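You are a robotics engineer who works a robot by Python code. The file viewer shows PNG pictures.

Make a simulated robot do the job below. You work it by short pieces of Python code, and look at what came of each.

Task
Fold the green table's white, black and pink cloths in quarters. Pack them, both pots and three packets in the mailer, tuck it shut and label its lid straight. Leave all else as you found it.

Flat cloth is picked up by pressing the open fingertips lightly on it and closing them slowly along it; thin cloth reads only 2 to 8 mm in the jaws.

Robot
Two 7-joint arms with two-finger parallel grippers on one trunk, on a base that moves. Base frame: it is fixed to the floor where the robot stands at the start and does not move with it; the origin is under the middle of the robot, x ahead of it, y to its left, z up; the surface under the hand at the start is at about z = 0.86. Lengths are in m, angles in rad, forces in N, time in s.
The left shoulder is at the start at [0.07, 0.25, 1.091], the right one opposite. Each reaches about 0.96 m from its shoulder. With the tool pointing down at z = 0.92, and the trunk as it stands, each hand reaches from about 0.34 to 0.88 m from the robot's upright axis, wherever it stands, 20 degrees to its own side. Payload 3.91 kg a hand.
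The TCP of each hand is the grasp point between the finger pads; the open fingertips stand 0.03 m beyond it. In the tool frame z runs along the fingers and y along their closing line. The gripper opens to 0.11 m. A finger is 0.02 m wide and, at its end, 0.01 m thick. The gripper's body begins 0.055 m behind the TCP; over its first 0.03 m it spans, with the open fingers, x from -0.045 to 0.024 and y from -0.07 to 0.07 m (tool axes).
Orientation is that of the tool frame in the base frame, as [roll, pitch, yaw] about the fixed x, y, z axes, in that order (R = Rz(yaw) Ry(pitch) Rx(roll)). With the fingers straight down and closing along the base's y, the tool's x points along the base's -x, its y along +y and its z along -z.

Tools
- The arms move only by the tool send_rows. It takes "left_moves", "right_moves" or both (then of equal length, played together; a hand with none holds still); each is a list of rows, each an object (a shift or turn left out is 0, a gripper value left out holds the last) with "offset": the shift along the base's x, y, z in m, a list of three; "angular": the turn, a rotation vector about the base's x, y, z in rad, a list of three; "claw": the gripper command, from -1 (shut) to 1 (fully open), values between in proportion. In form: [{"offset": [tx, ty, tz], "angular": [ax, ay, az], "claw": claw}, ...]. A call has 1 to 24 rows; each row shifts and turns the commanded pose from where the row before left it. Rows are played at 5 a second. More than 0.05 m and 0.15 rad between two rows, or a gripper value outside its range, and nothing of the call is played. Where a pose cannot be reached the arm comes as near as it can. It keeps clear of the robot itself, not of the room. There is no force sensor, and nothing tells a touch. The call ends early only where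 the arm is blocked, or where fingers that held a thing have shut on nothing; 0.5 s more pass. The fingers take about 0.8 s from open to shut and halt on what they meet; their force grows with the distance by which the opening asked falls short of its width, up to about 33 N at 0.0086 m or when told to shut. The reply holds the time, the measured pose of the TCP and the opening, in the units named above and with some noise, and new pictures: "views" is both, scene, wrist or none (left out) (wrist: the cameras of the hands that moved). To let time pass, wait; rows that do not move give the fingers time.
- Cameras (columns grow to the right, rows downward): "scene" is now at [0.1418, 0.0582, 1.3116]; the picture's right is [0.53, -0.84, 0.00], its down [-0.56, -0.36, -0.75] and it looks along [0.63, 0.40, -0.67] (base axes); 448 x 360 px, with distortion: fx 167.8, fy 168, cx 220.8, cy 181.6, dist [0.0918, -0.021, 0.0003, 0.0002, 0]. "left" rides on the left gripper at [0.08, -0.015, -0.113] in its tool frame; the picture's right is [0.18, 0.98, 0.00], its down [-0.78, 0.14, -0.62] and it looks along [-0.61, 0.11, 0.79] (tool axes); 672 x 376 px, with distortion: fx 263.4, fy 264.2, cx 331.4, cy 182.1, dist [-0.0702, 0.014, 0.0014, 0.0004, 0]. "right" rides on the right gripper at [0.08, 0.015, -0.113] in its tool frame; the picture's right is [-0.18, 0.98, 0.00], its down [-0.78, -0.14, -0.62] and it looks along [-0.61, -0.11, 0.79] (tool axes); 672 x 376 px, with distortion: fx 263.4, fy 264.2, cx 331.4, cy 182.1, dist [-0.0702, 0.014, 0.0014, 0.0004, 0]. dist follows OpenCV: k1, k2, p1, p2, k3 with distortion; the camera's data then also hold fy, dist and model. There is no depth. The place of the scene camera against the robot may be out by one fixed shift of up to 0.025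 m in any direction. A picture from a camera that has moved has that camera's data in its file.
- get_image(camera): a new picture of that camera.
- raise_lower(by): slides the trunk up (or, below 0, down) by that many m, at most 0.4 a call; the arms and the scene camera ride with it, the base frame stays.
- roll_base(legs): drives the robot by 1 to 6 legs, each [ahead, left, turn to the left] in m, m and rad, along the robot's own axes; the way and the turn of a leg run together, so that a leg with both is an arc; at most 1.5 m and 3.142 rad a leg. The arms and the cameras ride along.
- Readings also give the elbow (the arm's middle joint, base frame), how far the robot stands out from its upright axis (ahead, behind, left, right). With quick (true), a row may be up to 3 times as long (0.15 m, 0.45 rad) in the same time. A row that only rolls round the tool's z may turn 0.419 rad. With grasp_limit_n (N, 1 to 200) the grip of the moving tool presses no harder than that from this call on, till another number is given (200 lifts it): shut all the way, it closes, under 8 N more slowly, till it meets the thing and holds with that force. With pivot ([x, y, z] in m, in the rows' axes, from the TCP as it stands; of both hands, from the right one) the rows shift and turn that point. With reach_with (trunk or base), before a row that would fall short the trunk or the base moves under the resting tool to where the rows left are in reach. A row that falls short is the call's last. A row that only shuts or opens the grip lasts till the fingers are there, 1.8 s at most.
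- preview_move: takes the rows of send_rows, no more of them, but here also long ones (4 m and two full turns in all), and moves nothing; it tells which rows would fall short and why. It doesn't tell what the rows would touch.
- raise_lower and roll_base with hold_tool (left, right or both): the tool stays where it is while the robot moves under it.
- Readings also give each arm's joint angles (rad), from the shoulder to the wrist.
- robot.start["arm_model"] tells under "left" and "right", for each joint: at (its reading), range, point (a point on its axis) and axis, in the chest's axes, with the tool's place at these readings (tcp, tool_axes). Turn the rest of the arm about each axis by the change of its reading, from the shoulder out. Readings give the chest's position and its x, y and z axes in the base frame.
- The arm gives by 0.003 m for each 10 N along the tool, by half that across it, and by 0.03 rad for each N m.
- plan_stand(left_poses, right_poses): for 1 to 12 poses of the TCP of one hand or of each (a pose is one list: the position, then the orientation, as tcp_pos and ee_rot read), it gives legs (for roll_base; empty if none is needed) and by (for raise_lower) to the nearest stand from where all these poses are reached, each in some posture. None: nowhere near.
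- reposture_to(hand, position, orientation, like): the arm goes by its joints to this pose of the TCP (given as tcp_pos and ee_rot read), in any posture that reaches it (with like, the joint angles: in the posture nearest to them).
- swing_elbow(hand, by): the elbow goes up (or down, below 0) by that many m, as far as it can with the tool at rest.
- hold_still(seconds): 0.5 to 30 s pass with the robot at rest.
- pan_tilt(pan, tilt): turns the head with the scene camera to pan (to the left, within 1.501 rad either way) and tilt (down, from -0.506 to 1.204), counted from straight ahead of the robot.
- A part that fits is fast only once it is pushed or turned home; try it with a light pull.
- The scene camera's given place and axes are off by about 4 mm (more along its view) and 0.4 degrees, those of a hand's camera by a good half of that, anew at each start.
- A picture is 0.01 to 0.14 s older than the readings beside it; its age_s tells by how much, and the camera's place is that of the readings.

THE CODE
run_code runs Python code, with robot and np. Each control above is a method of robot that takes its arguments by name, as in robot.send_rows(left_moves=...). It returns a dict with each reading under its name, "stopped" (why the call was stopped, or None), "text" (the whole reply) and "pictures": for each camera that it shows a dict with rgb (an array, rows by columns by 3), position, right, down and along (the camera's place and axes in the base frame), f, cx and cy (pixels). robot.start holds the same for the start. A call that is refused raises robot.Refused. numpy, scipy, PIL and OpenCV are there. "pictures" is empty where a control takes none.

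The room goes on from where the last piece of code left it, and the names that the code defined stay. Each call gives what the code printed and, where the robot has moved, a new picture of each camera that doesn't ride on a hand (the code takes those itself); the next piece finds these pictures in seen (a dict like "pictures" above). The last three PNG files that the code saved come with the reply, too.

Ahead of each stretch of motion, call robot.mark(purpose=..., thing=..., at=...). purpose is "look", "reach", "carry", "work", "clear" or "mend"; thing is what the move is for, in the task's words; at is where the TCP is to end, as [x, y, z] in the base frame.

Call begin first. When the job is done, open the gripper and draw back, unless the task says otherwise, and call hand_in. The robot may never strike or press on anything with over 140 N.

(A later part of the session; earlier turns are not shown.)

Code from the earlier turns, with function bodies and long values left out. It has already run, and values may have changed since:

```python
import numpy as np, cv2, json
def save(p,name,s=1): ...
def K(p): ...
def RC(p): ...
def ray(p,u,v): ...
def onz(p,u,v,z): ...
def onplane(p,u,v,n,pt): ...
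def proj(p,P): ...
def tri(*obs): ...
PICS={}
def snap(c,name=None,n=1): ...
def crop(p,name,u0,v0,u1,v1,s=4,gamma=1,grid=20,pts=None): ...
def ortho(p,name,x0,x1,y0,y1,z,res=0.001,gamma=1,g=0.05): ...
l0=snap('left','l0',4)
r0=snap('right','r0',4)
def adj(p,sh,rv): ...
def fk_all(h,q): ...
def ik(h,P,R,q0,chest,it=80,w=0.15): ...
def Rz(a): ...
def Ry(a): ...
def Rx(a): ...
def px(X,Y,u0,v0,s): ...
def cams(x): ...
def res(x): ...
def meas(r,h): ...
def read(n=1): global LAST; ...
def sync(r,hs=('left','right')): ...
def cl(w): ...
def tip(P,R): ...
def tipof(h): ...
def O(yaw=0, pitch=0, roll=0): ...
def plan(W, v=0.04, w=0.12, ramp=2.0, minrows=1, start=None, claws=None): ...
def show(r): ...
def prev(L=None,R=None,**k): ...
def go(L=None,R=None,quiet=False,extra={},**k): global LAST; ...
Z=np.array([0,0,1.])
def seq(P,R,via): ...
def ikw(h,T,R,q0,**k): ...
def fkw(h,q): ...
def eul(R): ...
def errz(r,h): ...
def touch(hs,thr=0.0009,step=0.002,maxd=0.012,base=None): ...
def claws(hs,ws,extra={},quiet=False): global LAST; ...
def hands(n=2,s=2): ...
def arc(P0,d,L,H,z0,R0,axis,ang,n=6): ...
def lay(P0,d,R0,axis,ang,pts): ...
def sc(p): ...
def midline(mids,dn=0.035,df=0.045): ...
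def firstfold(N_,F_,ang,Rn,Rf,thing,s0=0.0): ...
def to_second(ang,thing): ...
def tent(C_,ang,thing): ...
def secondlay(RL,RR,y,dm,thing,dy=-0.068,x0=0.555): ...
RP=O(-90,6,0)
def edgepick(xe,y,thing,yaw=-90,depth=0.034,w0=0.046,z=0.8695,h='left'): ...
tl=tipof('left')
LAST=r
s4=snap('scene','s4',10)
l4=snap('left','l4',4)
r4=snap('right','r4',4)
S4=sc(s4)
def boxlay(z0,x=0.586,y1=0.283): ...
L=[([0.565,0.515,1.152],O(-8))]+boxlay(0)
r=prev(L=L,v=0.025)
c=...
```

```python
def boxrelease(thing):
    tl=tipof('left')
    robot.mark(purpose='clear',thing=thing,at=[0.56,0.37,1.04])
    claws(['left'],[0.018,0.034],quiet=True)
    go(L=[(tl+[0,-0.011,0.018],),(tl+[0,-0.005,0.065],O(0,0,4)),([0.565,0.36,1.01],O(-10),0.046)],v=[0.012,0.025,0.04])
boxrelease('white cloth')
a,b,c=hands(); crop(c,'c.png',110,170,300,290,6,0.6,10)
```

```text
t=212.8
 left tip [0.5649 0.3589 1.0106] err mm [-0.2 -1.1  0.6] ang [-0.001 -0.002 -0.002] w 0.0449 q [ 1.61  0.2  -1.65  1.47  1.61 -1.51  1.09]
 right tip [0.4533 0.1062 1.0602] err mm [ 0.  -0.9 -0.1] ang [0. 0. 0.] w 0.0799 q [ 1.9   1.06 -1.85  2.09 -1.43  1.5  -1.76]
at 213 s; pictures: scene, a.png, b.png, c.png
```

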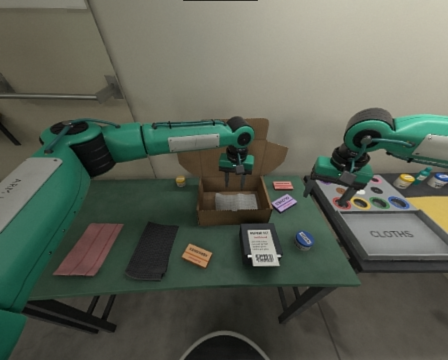

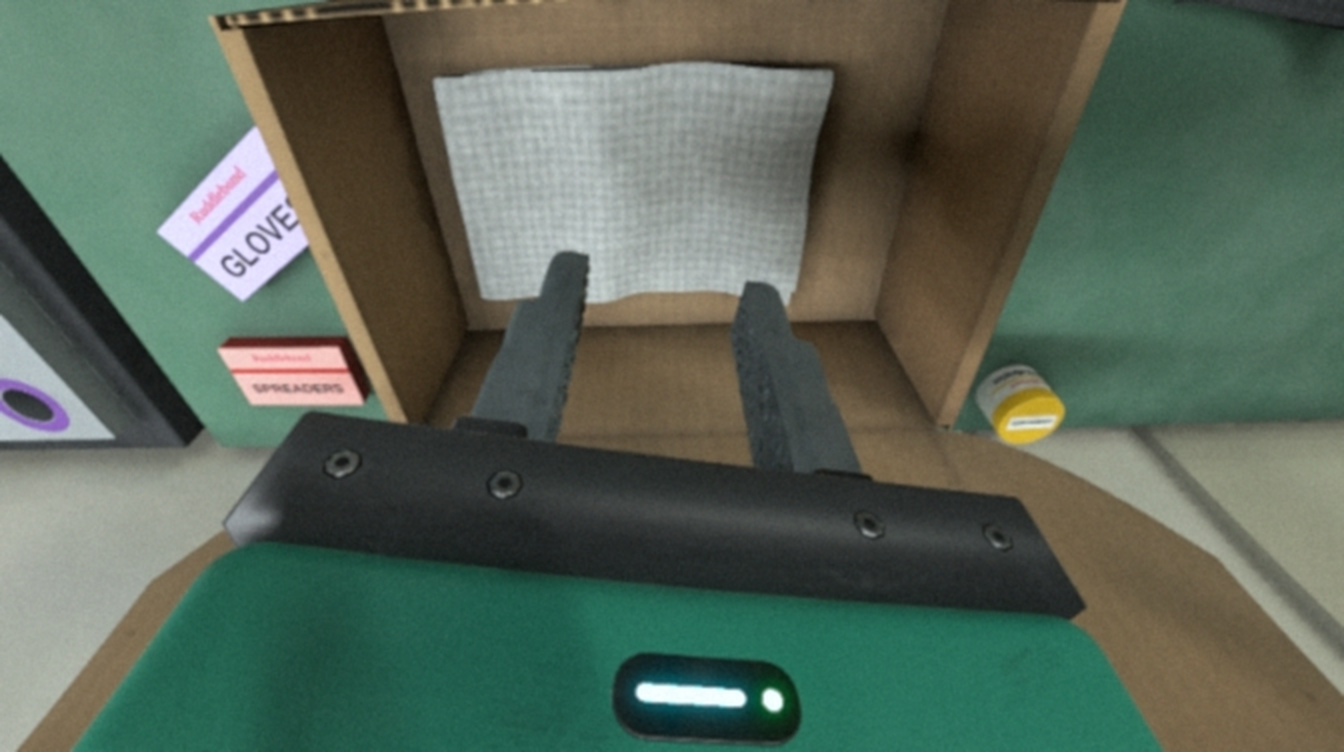

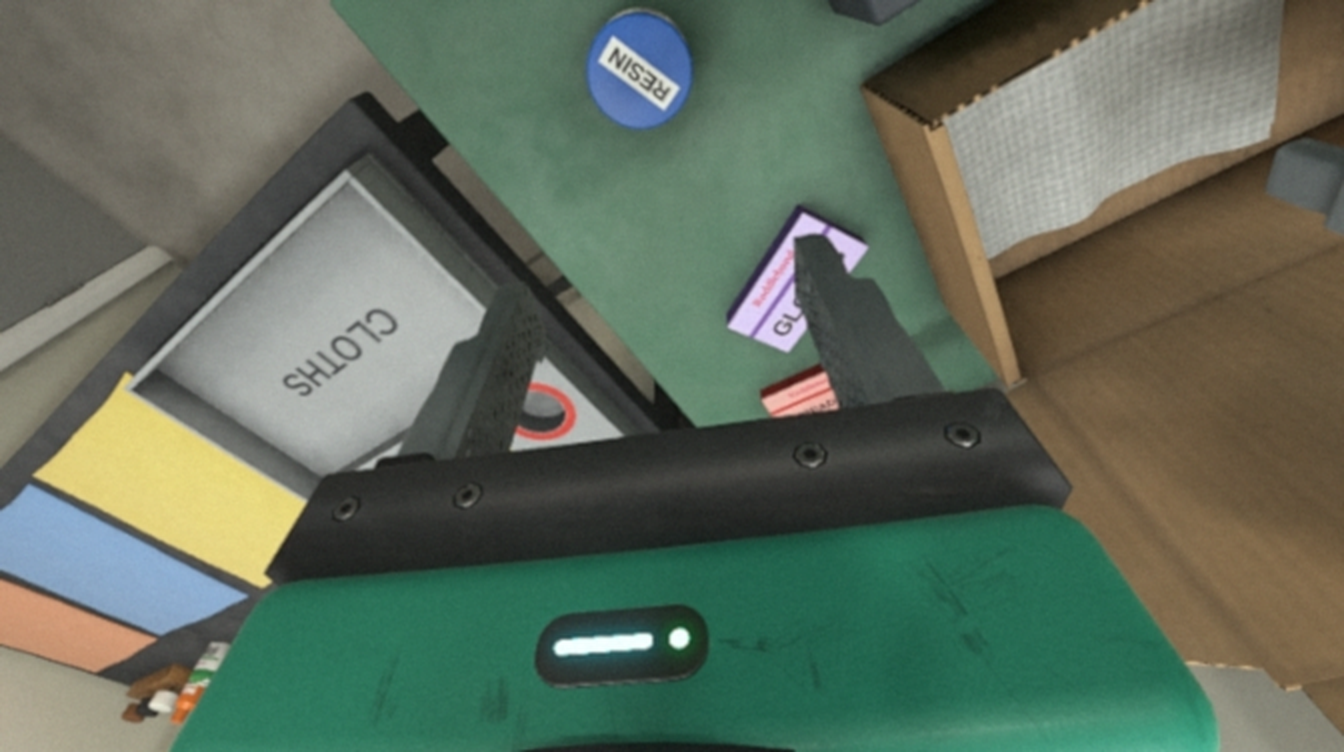

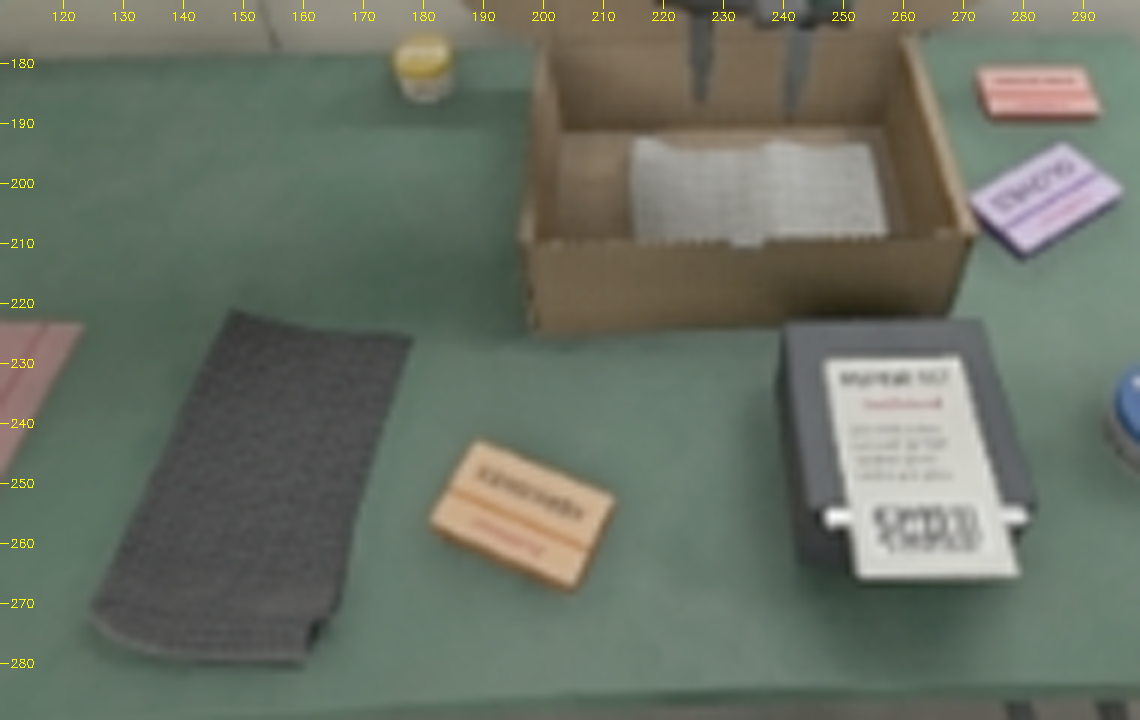

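```python
L=[([0.45,0.52,1.0],O(-45),0.046),([0.34,0.635,0.95],O(-82,5)),([0.325,0.645,0.92],RP)]
prev(L=L)
robot.mark(purpose='reach',thing='black cloth',at=tip(*L[-1][:2]).tolist())
go(L=L,v=[0.045,0.04,0.025],w=0.135)
a=snap('left','l',6); save(a,'a.png',2); ortho(a,'b.png',0.25,0.55,0.52,0.76,0.868,0.0004,0.6)
```

```text
14 rows: every row is in reach
t=216.4
 left tip [0.3255 0.6446 0.9205] err mm [ 0.5 -0.3  0.5] ang [-0.002  0.     0.   ] w 0.0449 q [ 1.46  1.12 -1.86  2.49  1.12 -1.36 -0.13]
 right tip [0.4532 0.1074 1.0606] err mm [-0.1  0.3  0.3] ang [-0.001  0.     0.001] w 0.0799 q [ 1.9   1.06 -1.85  2.09 -1.43  1.5  -1.77]
at 216 s; pictures: scene, a.png, b.png
```

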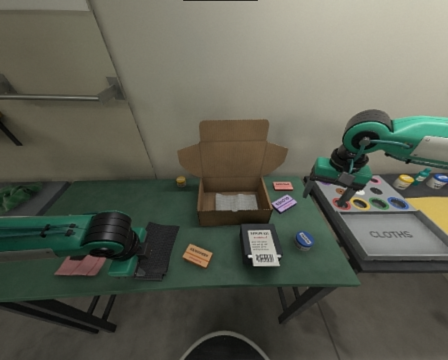

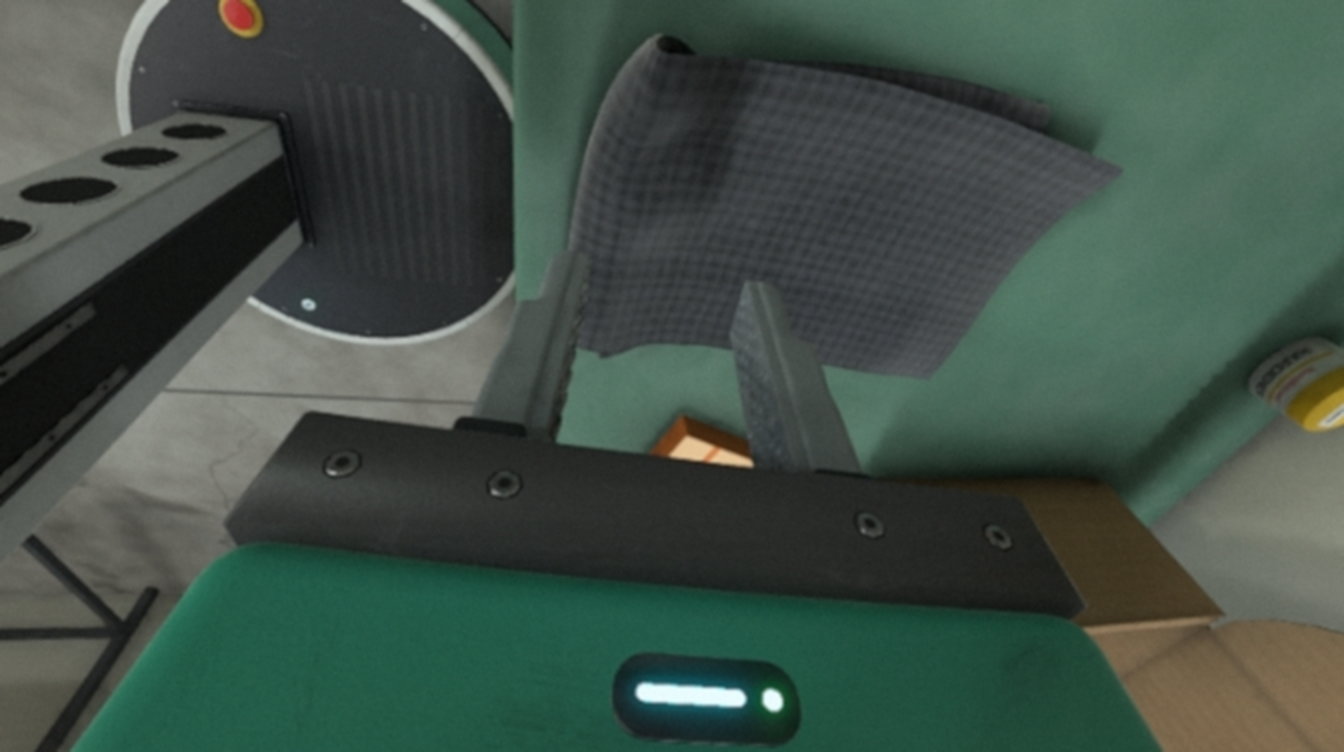

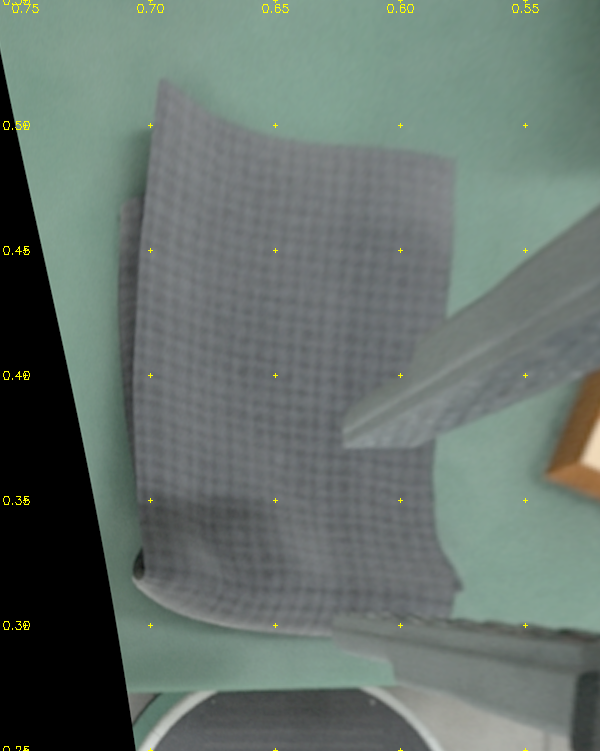

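```python
def edgepick2(xe,y,thing,depth,w0,z,drag,pitch=3,yaw=-90):
    R=O(yaw,pitch,0); e=R[:,1]*np.sign(R[0,1])
    Ffar=np.array([xe+depth,y,z]); T0=Ffar-e*w0/2; dv=np.array([-drag,0,0])
    prev(L=[(T0+0.022*Z,R,w0),(T0,R,w0)])
    robot.mark(purpose='reach',thing=thing,at=tip(T0,R).tolist())
    go(L=[(T0+0.022*Z,R,w0),(T0,R,w0)],v=[0.02,0.009])
    robot.mark(purpose='work',thing=thing,at=tip(Ffar+dv-e*0.002,R).tolist())
    go(L=[(Ffar+dv*0.8-e*0.007,R,0.014)],v=0.004,ramp=0,minrows=5,quiet=True)
    return go(L=[(Ffar+dv-e*0.003,R,0.0)],v=0.01,ramp=0)
r=edgepick2(0.297,0.644,'black cloth',0.053,0.062,0.8682,0.016)
a=snap('left','l',6); crop(a,'a.png',200,0,672,260,3,0.6,20)
```

```text
4 rows: every row is in reach
t=218.0
 left tip [0.3188 0.644  0.8671] err mm [-0.3  0.1  0.6] ang [-0.002 -0.     0.002] w 0.0619 q [ 1.39  1.08 -1.94  2.42  1.04 -1.29 -0.13]
 right tip [0.4532 0.1074 1.0606] err mm [-0.1  0.3  0.3] ang [-0.001  0.     0.001] w 0.0799 q [ 1.9   1.06 -1.85  2.09 -1.43  1.5  -1.77]
t=220.2
 left tip [0.3313 0.6434 0.8683] err mm [ 0.3 -0.5  0.3] ang [-0.002 -0.     0.002] w 0.0031 q [ 1.4   1.07 -1.93  2.39  1.07 -1.29 -0.15]
 right tip [0.4531 0.1074 1.0607] err mm [-0.2  0.3  0.4] ang [-0.001  0.     0.001] w 0.0799 q [ 1.9   1.06 -1.85  2.09 -1.43  1.5  -1.77]
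at 220 s; pictures: scene, a.png
```

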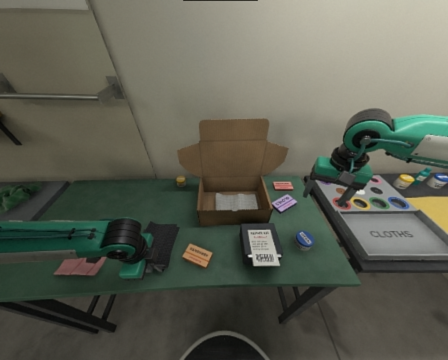

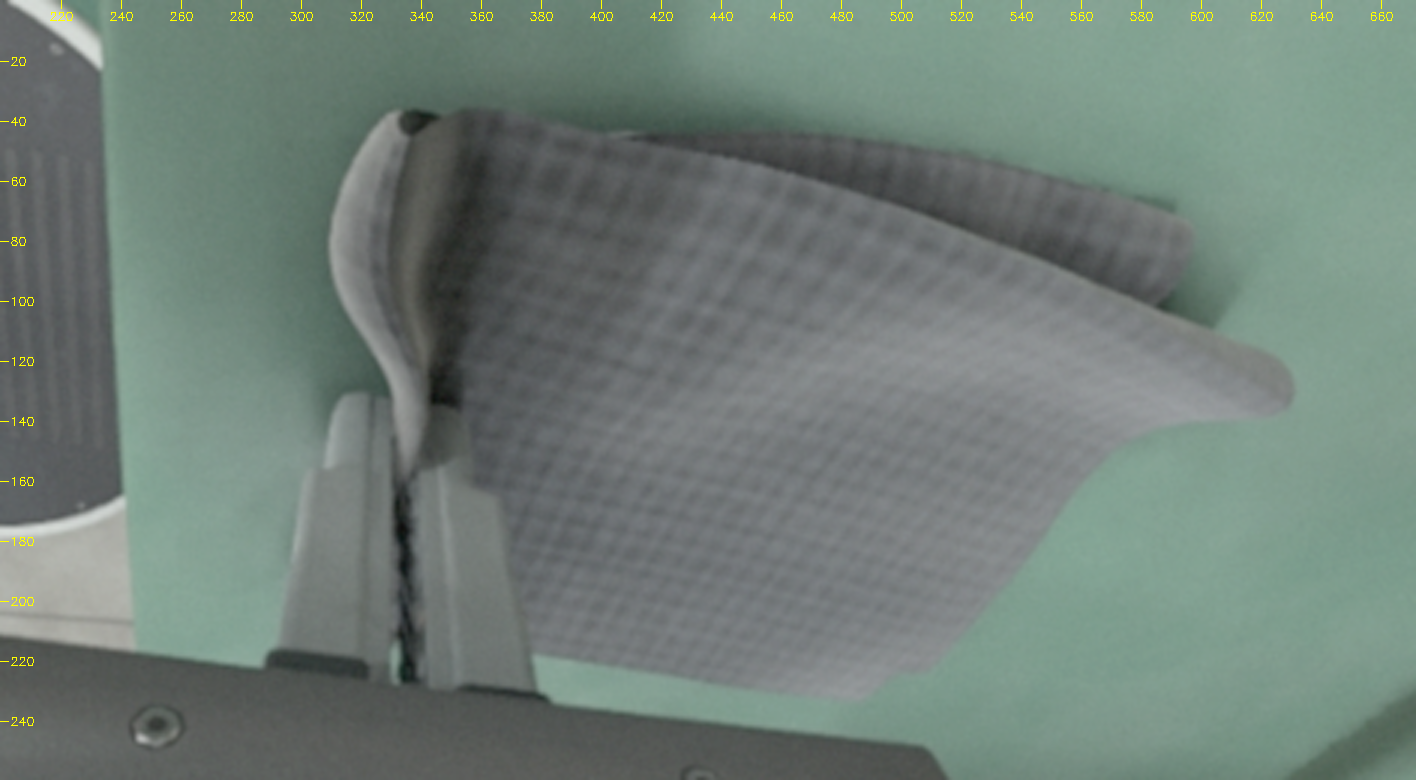

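```python
tl=tipof('left')
L=[(tl+[0.04,0,0.07],O(-90,2)),([0.45,0.635,1.06],O(-65)),([0.53,0.585,1.14],O(-25))]
prev(L=L,v=0.03)
robot.mark(purpose='carry',thing='black cloth',at=tip(*L[-1][:2]).tolist())
go(L=L,v=0.03)
a,b,c=hands(); crop(c,'c.png',130,120,260,235,9,0.55,10); crop(a,'a.png',250,0,450,170,6,0.55,20)
```

```text
16 rows: every row is in reach
t=223.9
 left tip [0.5304 0.5844 1.1402] err mm [ 0.4 -0.6  0.2] ang [ 0.001 -0.001 -0.003] w 0.0031 q [ 1.87  0.73 -1.65  1.8   1.81 -1.64  0.64]
 right tip [0.4532 0.107  1.0605] err mm [-0.1 -0.1  0.2] ang [-0.001  0.     0.001] w 0.0799 q [ 1.9   1.06 -1.85  2.09 -1.43  1.5  -1.77]
at 225 s; pictures: scene, b.png, c.png, a.png
```

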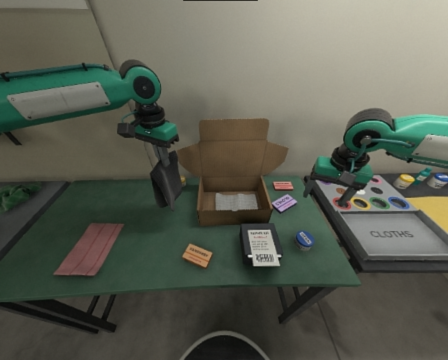

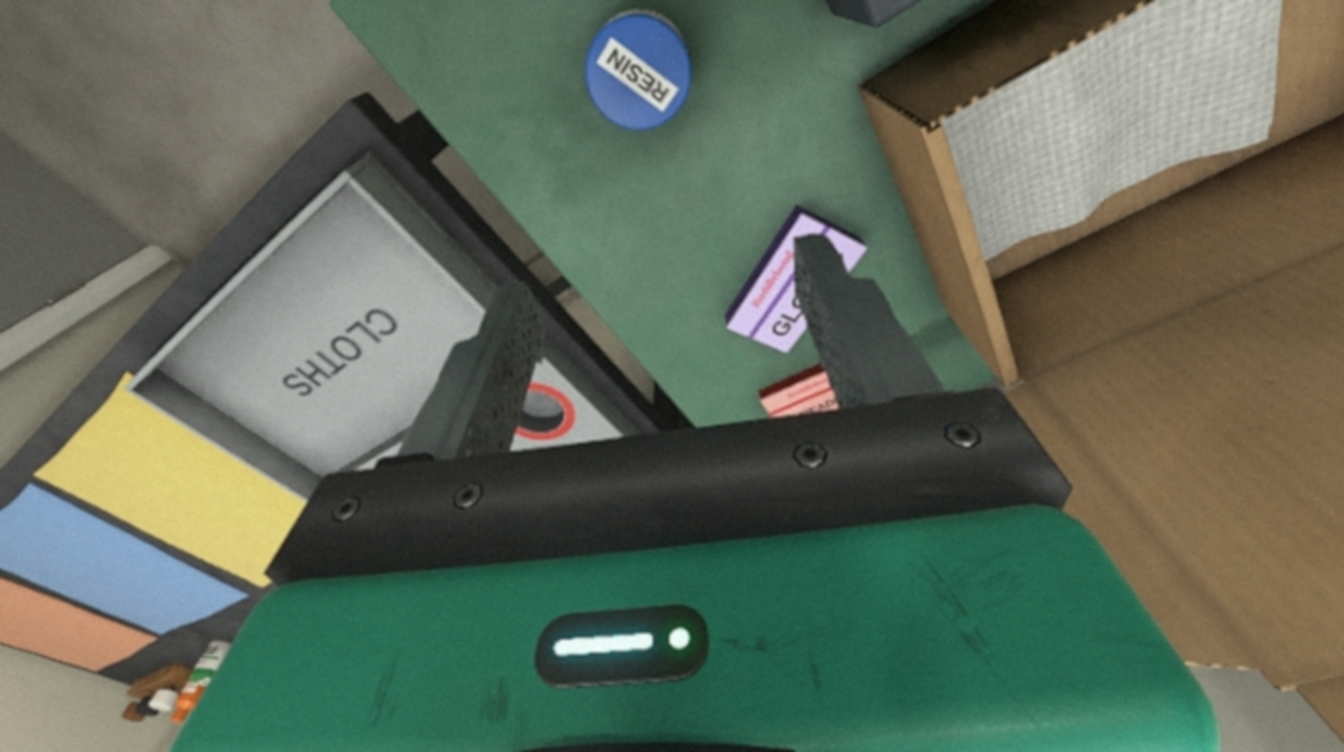

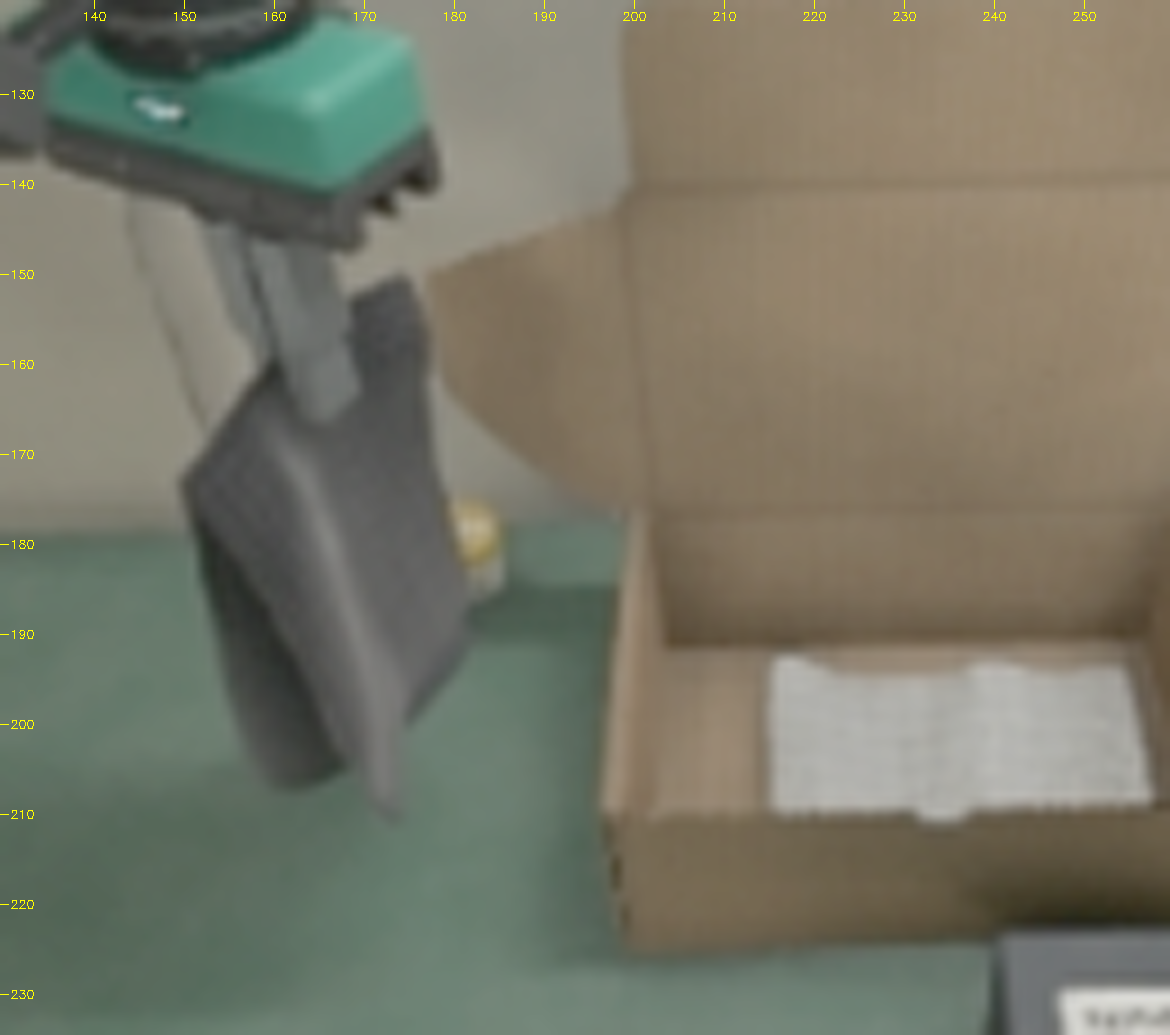

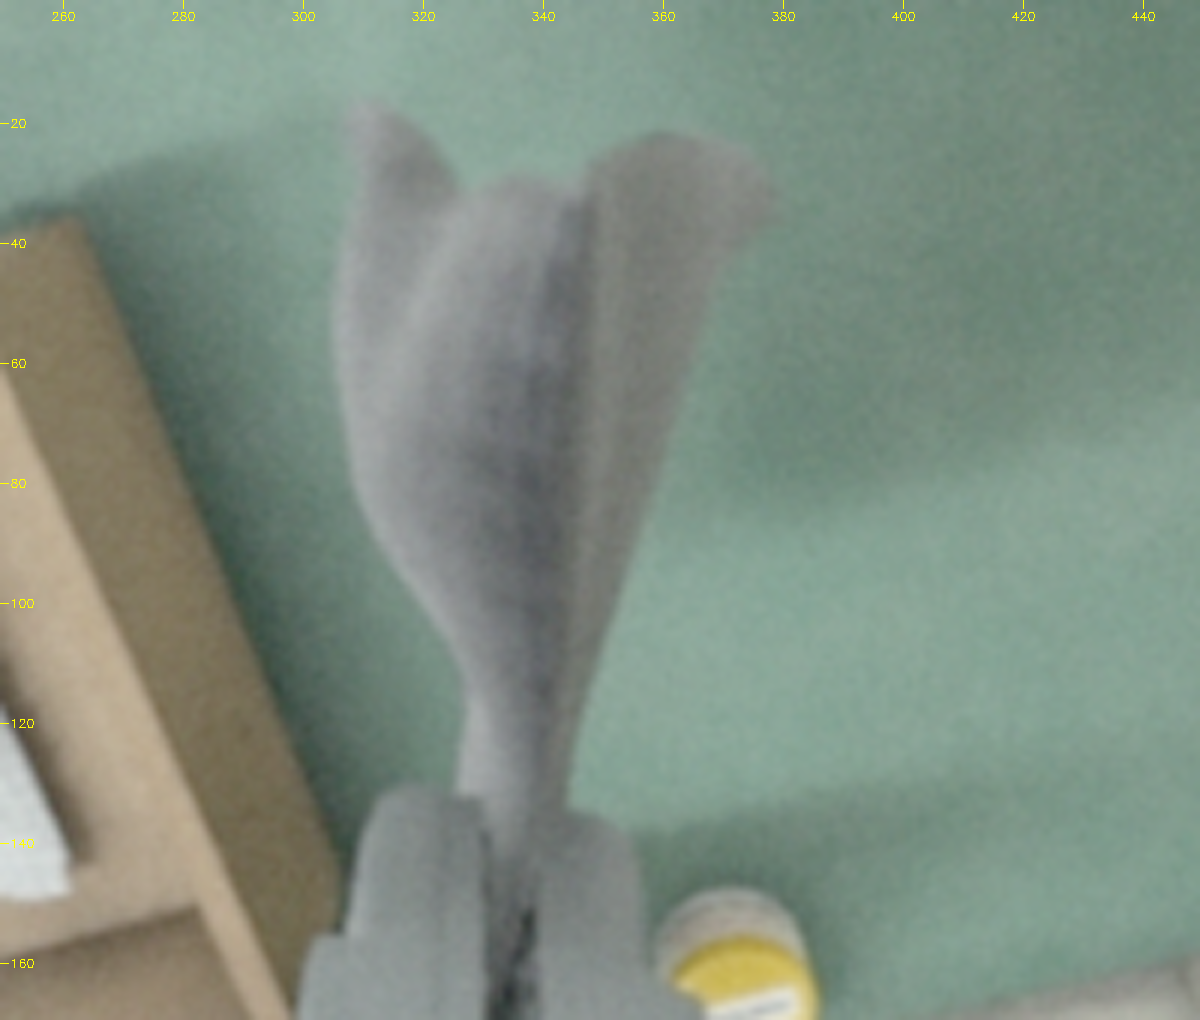

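```python
def boxlay(z0,zend,x=0.586,y1=0.29):
    pts=[(0.468,1.135+z0*0.3,0),(0.464,1.045+z0,0),(0.422,0.985+z0,0.3),(0.372,0.932+z0,0.7),(0.33,zend+0.006,1),(y1,zend,1)]
    return [(np.array([x+(0.365-y)*0.026,y,z]),O(1.5,0,6*f)) for y,z,f in pts]
L=[([0.567,0.52,1.15],O(-8))]+boxlay(0.002,0.9)
r=prev(L=L,v=0.025)
if 'short' not in r['text']:
    robot.mark(purpose='carry',thing='black cloth',at=tip(*L[-1][:2]).tolist())
    go(L=L,v=0.025)
    a,b,c=hands(); crop(a,'a.png',200,0,672,260,3,0.55,20); crop(b,'b.png',420,0,672,160,5,0.55,20)
```

```text
21 rows: every row is in reach
t=230.3
 left tip [0.5881 0.2899 0.9006] err mm [ 0.1 -0.1  0.6] ang [-0.    -0.001 -0.   ] w 0.0031 q [ 1.52 -0.09 -1.83  1.09  1.6  -1.41  1.22]
 right tip [0.4534 0.1063 1.0602] err mm [ 0.1 -0.8 -0.1] ang [-0.     0.     0.001] w 0.0799 q [ 1.9   1.06 -1.85  2.09 -1.43  1.5  -1.76]
at 230 s; pictures: scene, a.png, b.png
```

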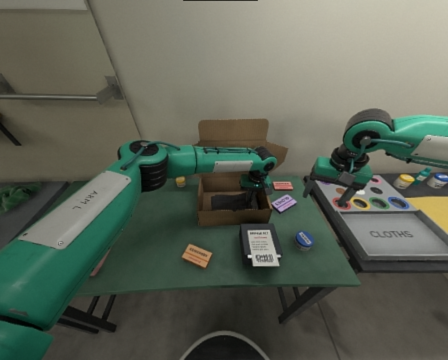

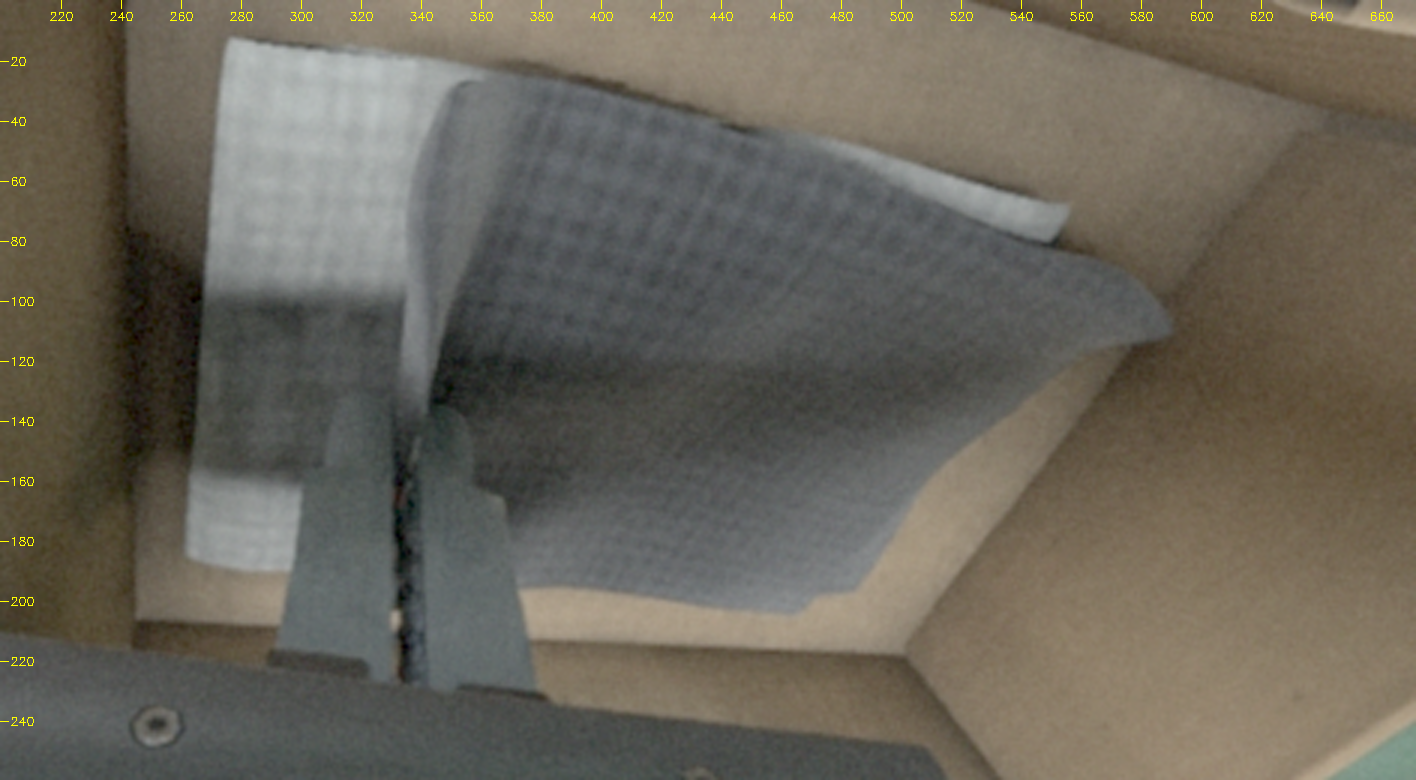

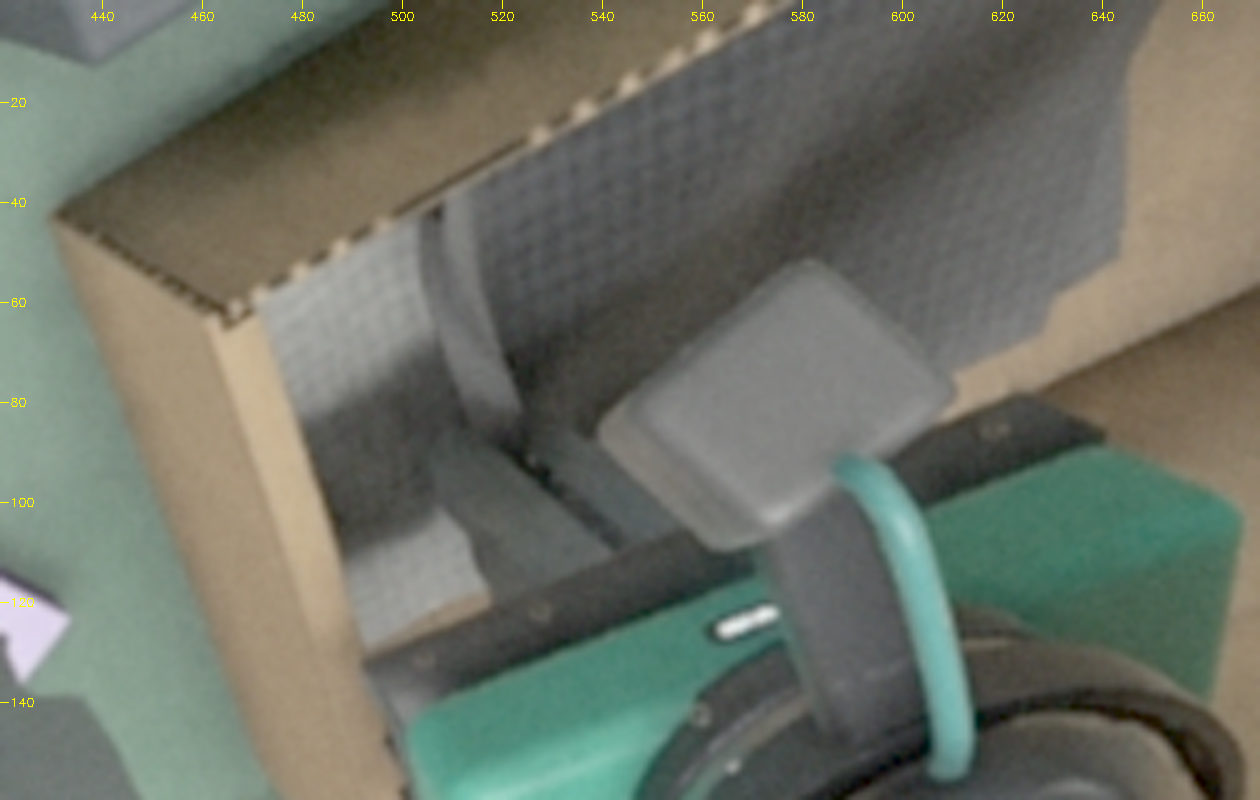

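```python
a=snap('left','l',20); c=snap('scene','s',16)
crop(a,'a.png',330,0,610,140,5,0.55,20); crop(c,'b.png',195,170,275,220,14,0.5,10)
ortho(a,'c.png',0.48,0.70,0.22,0.52,0.875,0.0003,0.55)
```

```text
at 230 s; pictures: a.png, b.png, c.png
```

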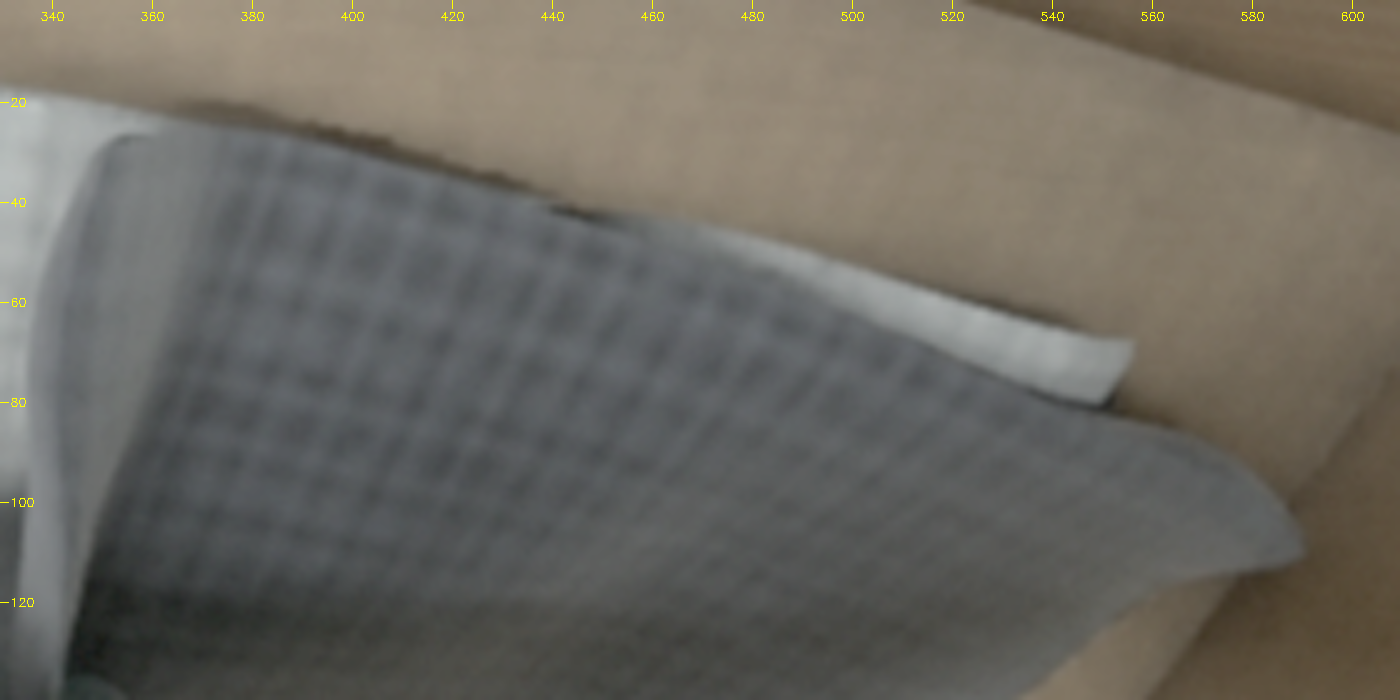

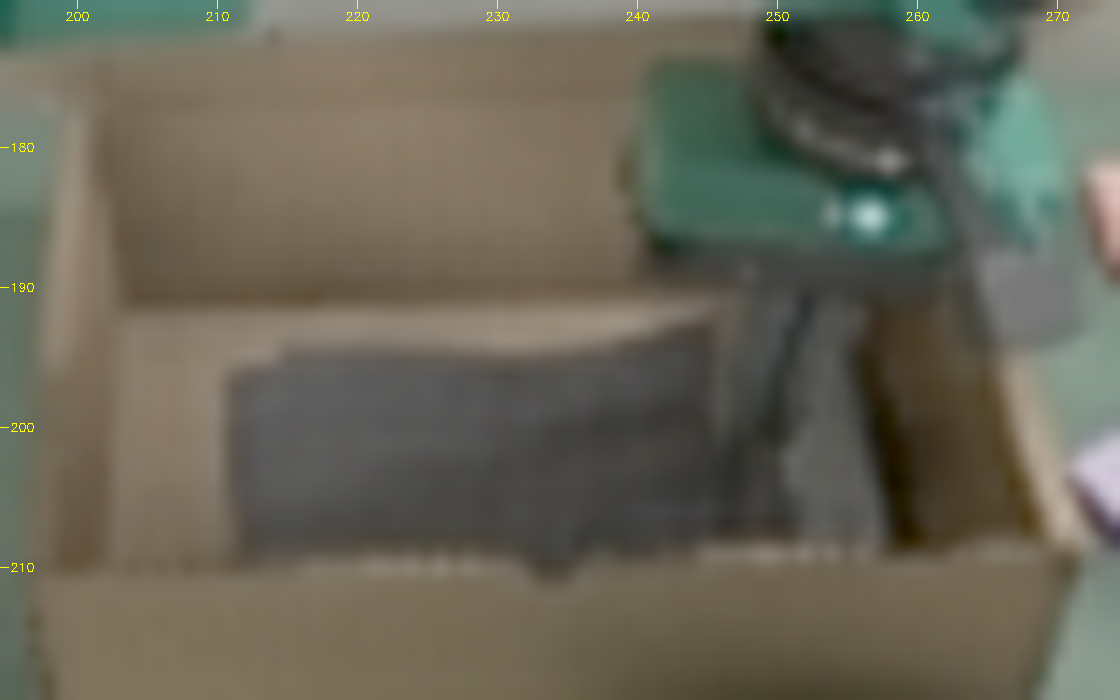

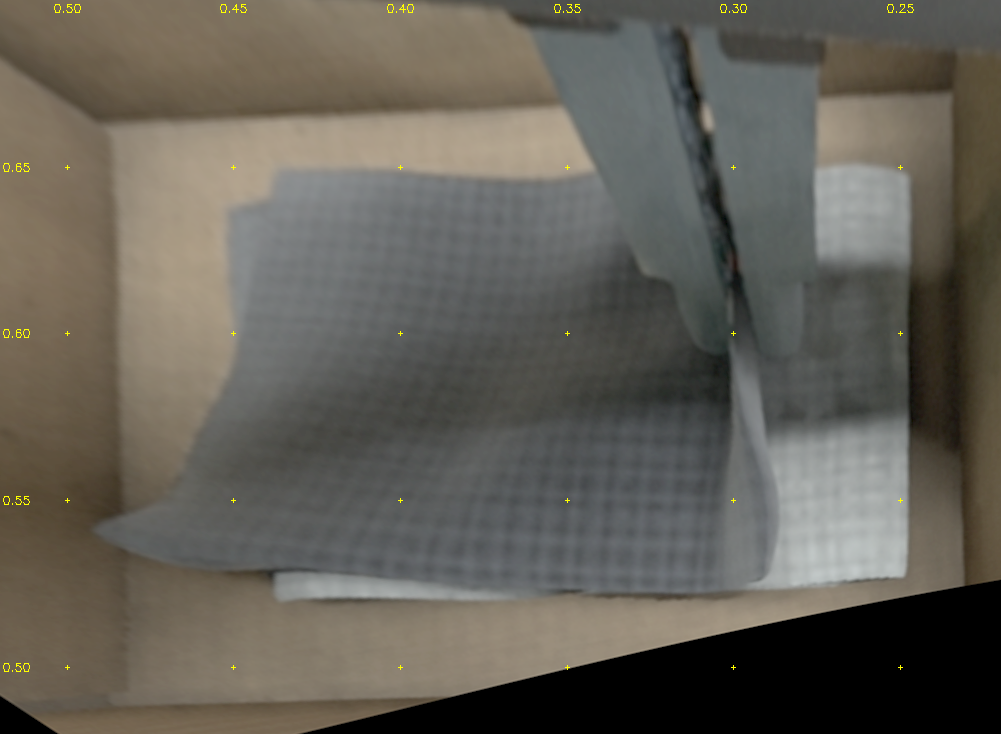

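```python
def boxrelease(thing,end=[0.555,0.44,1.02],Rend=None):
    tl=tipof('left')
    robot.mark(purpose='clear',thing=thing,at=(np.array(end)+0.03*Z).tolist())
    claws(['left'],[0.018,0.034],quiet=True)
    go(L=[(tl+[0,-0.014,0.014],),(tl+[0,-0.008,0.06],O(0,0,4)),(end,O(-20) if Rend is None else Rend,0.046)],v=[0.012,0.025,0.04])
boxrelease('black cloth')
a=snap('left','l',12); crop(a,'a.png',120,0,480,220,4,0.55,20); ortho(a,'c.png',0.48,0.70,0.22,0.52,0.875,0.0003,0.55)
```

```text
t=233.8
 left tip [0.555  0.4396 1.0213] err mm [-0.1 -0.3  1.3] ang [-0.003 -0.003 -0.004] w 0.0461 q [ 1.7   0.39 -1.73  1.64  1.67 -1.45  0.88]
 right tip [0.4535 0.1061 1.0602] err mm [ 0.2 -1.  -0.1] ang [0. 0. 0.] w 0.0799 q [ 1.9   1.06 -1.84  2.09 -1.43  1.5  -1.76]
at 234 s; pictures: scene, a.png, c.png
```

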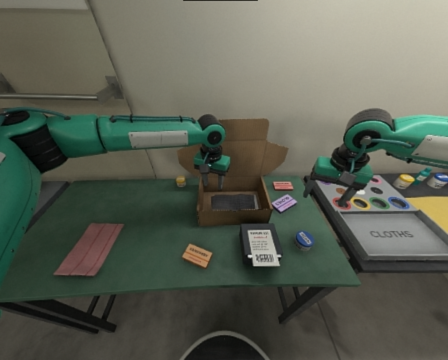

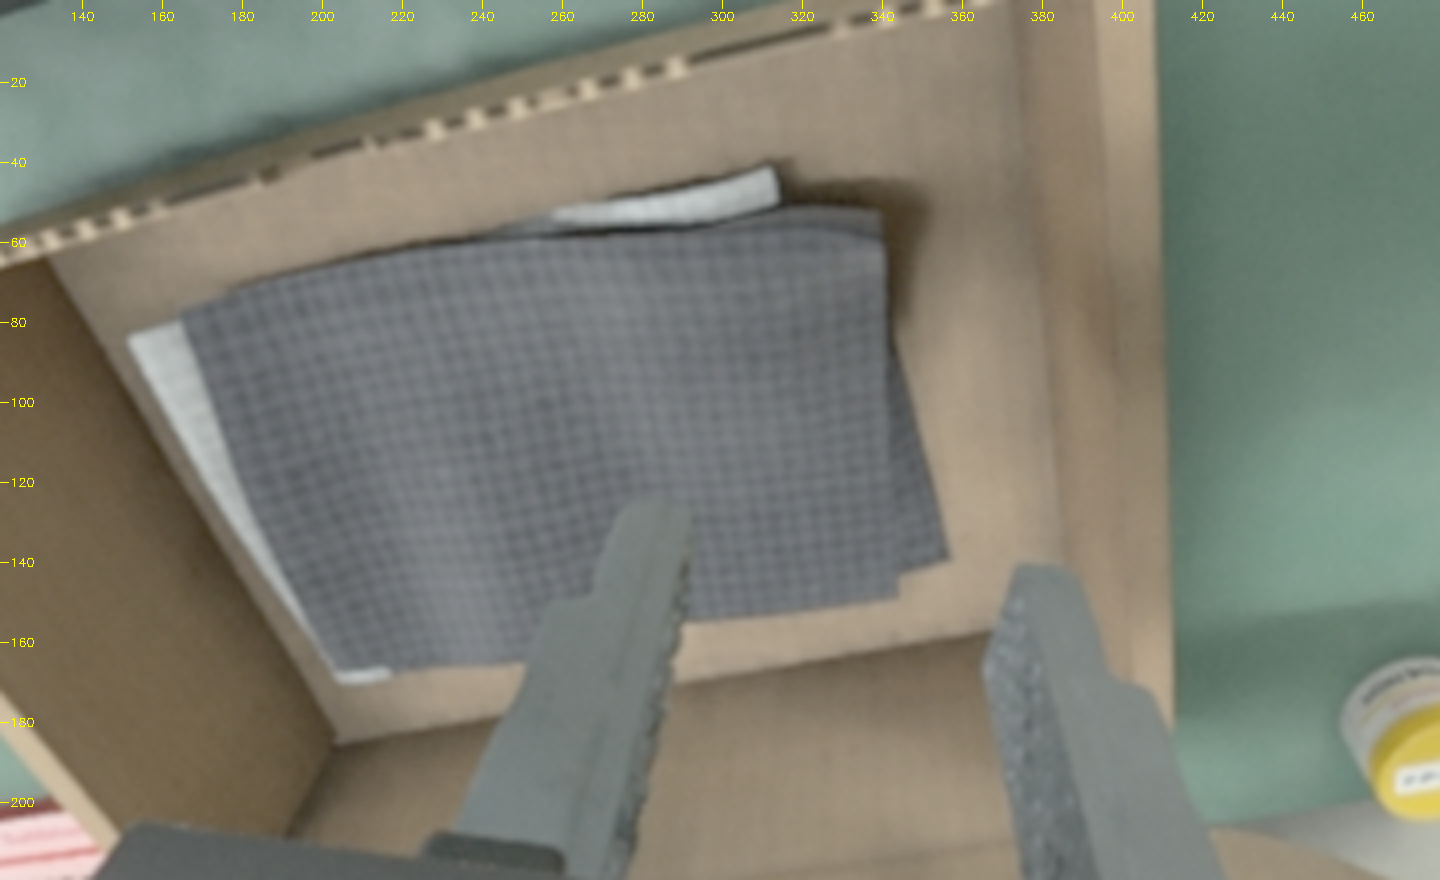

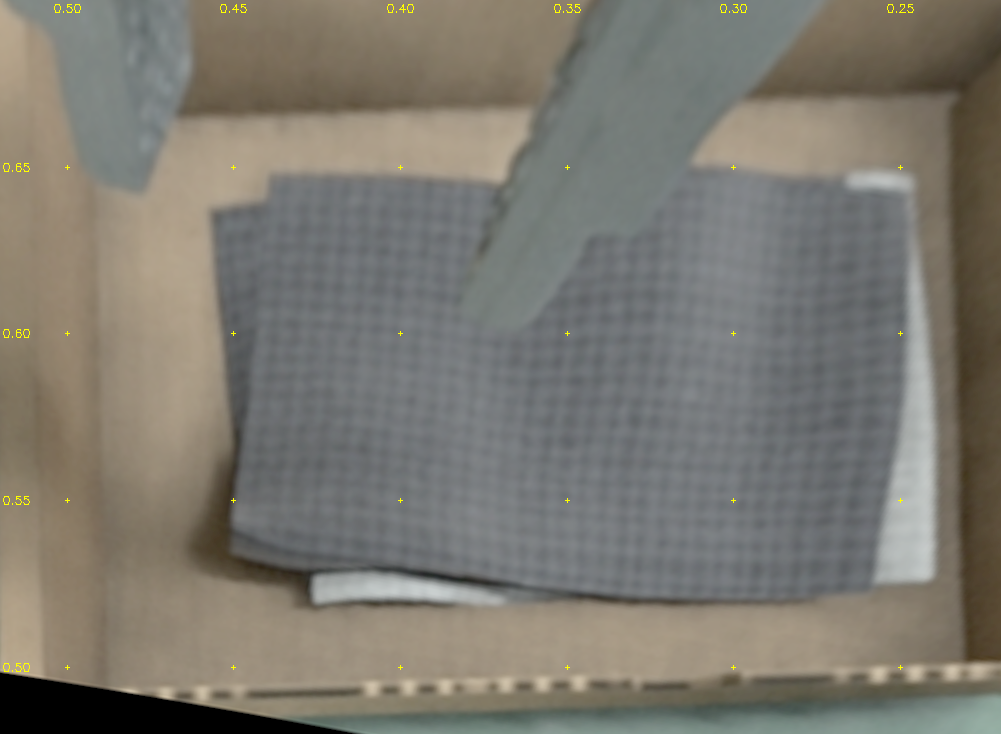

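```python
L=[([0.46,0.64,1.0],O(-50),0.046),([0.36,0.84,0.95],O(-82,4)),([0.335,0.865,0.92],O(-90,4))]
prev(L=L+[([0.33,0.865,0.868],),([0.40,0.85,0.95],),([0.47,0.75,1.07],O(-60)),([0.55,0.55,1.15],O(-10))])
robot.mark(purpose='reach',thing='pink cloth',at=tip(*L[-1][:2]).tolist())
r=go(L=L,v=[0.045,0.045,0.025],w=0.135); print(r['left_elbow'])
a=snap('left','l',6); save(a,'a.png',2); ortho(a,'b.png',0.25,0.55,0.74,0.98,0.868,0.0004,0.8)
```

```text
31 rows: every row is in reach
t=237.6
 left tip [0.3353 0.8653 0.9212] err mm [0.4 0.3 1.2] ang [ 0.     0.003 -0.002] w 0.0461 q [ 1.56  1.68 -1.87  2.25  1.33 -1.27 -0.97]
 right tip [0.4531 0.1081 1.0606] err mm [-0.2  1.   0.3] ang [-0.001  0.     0.001] w 0.0799 q [ 1.9   1.06 -1.84  2.09 -1.43  1.5  -1.77]
[0.0099, 1.049, 1.2351]
at 238 s; pictures: scene, a.png, b.png
```

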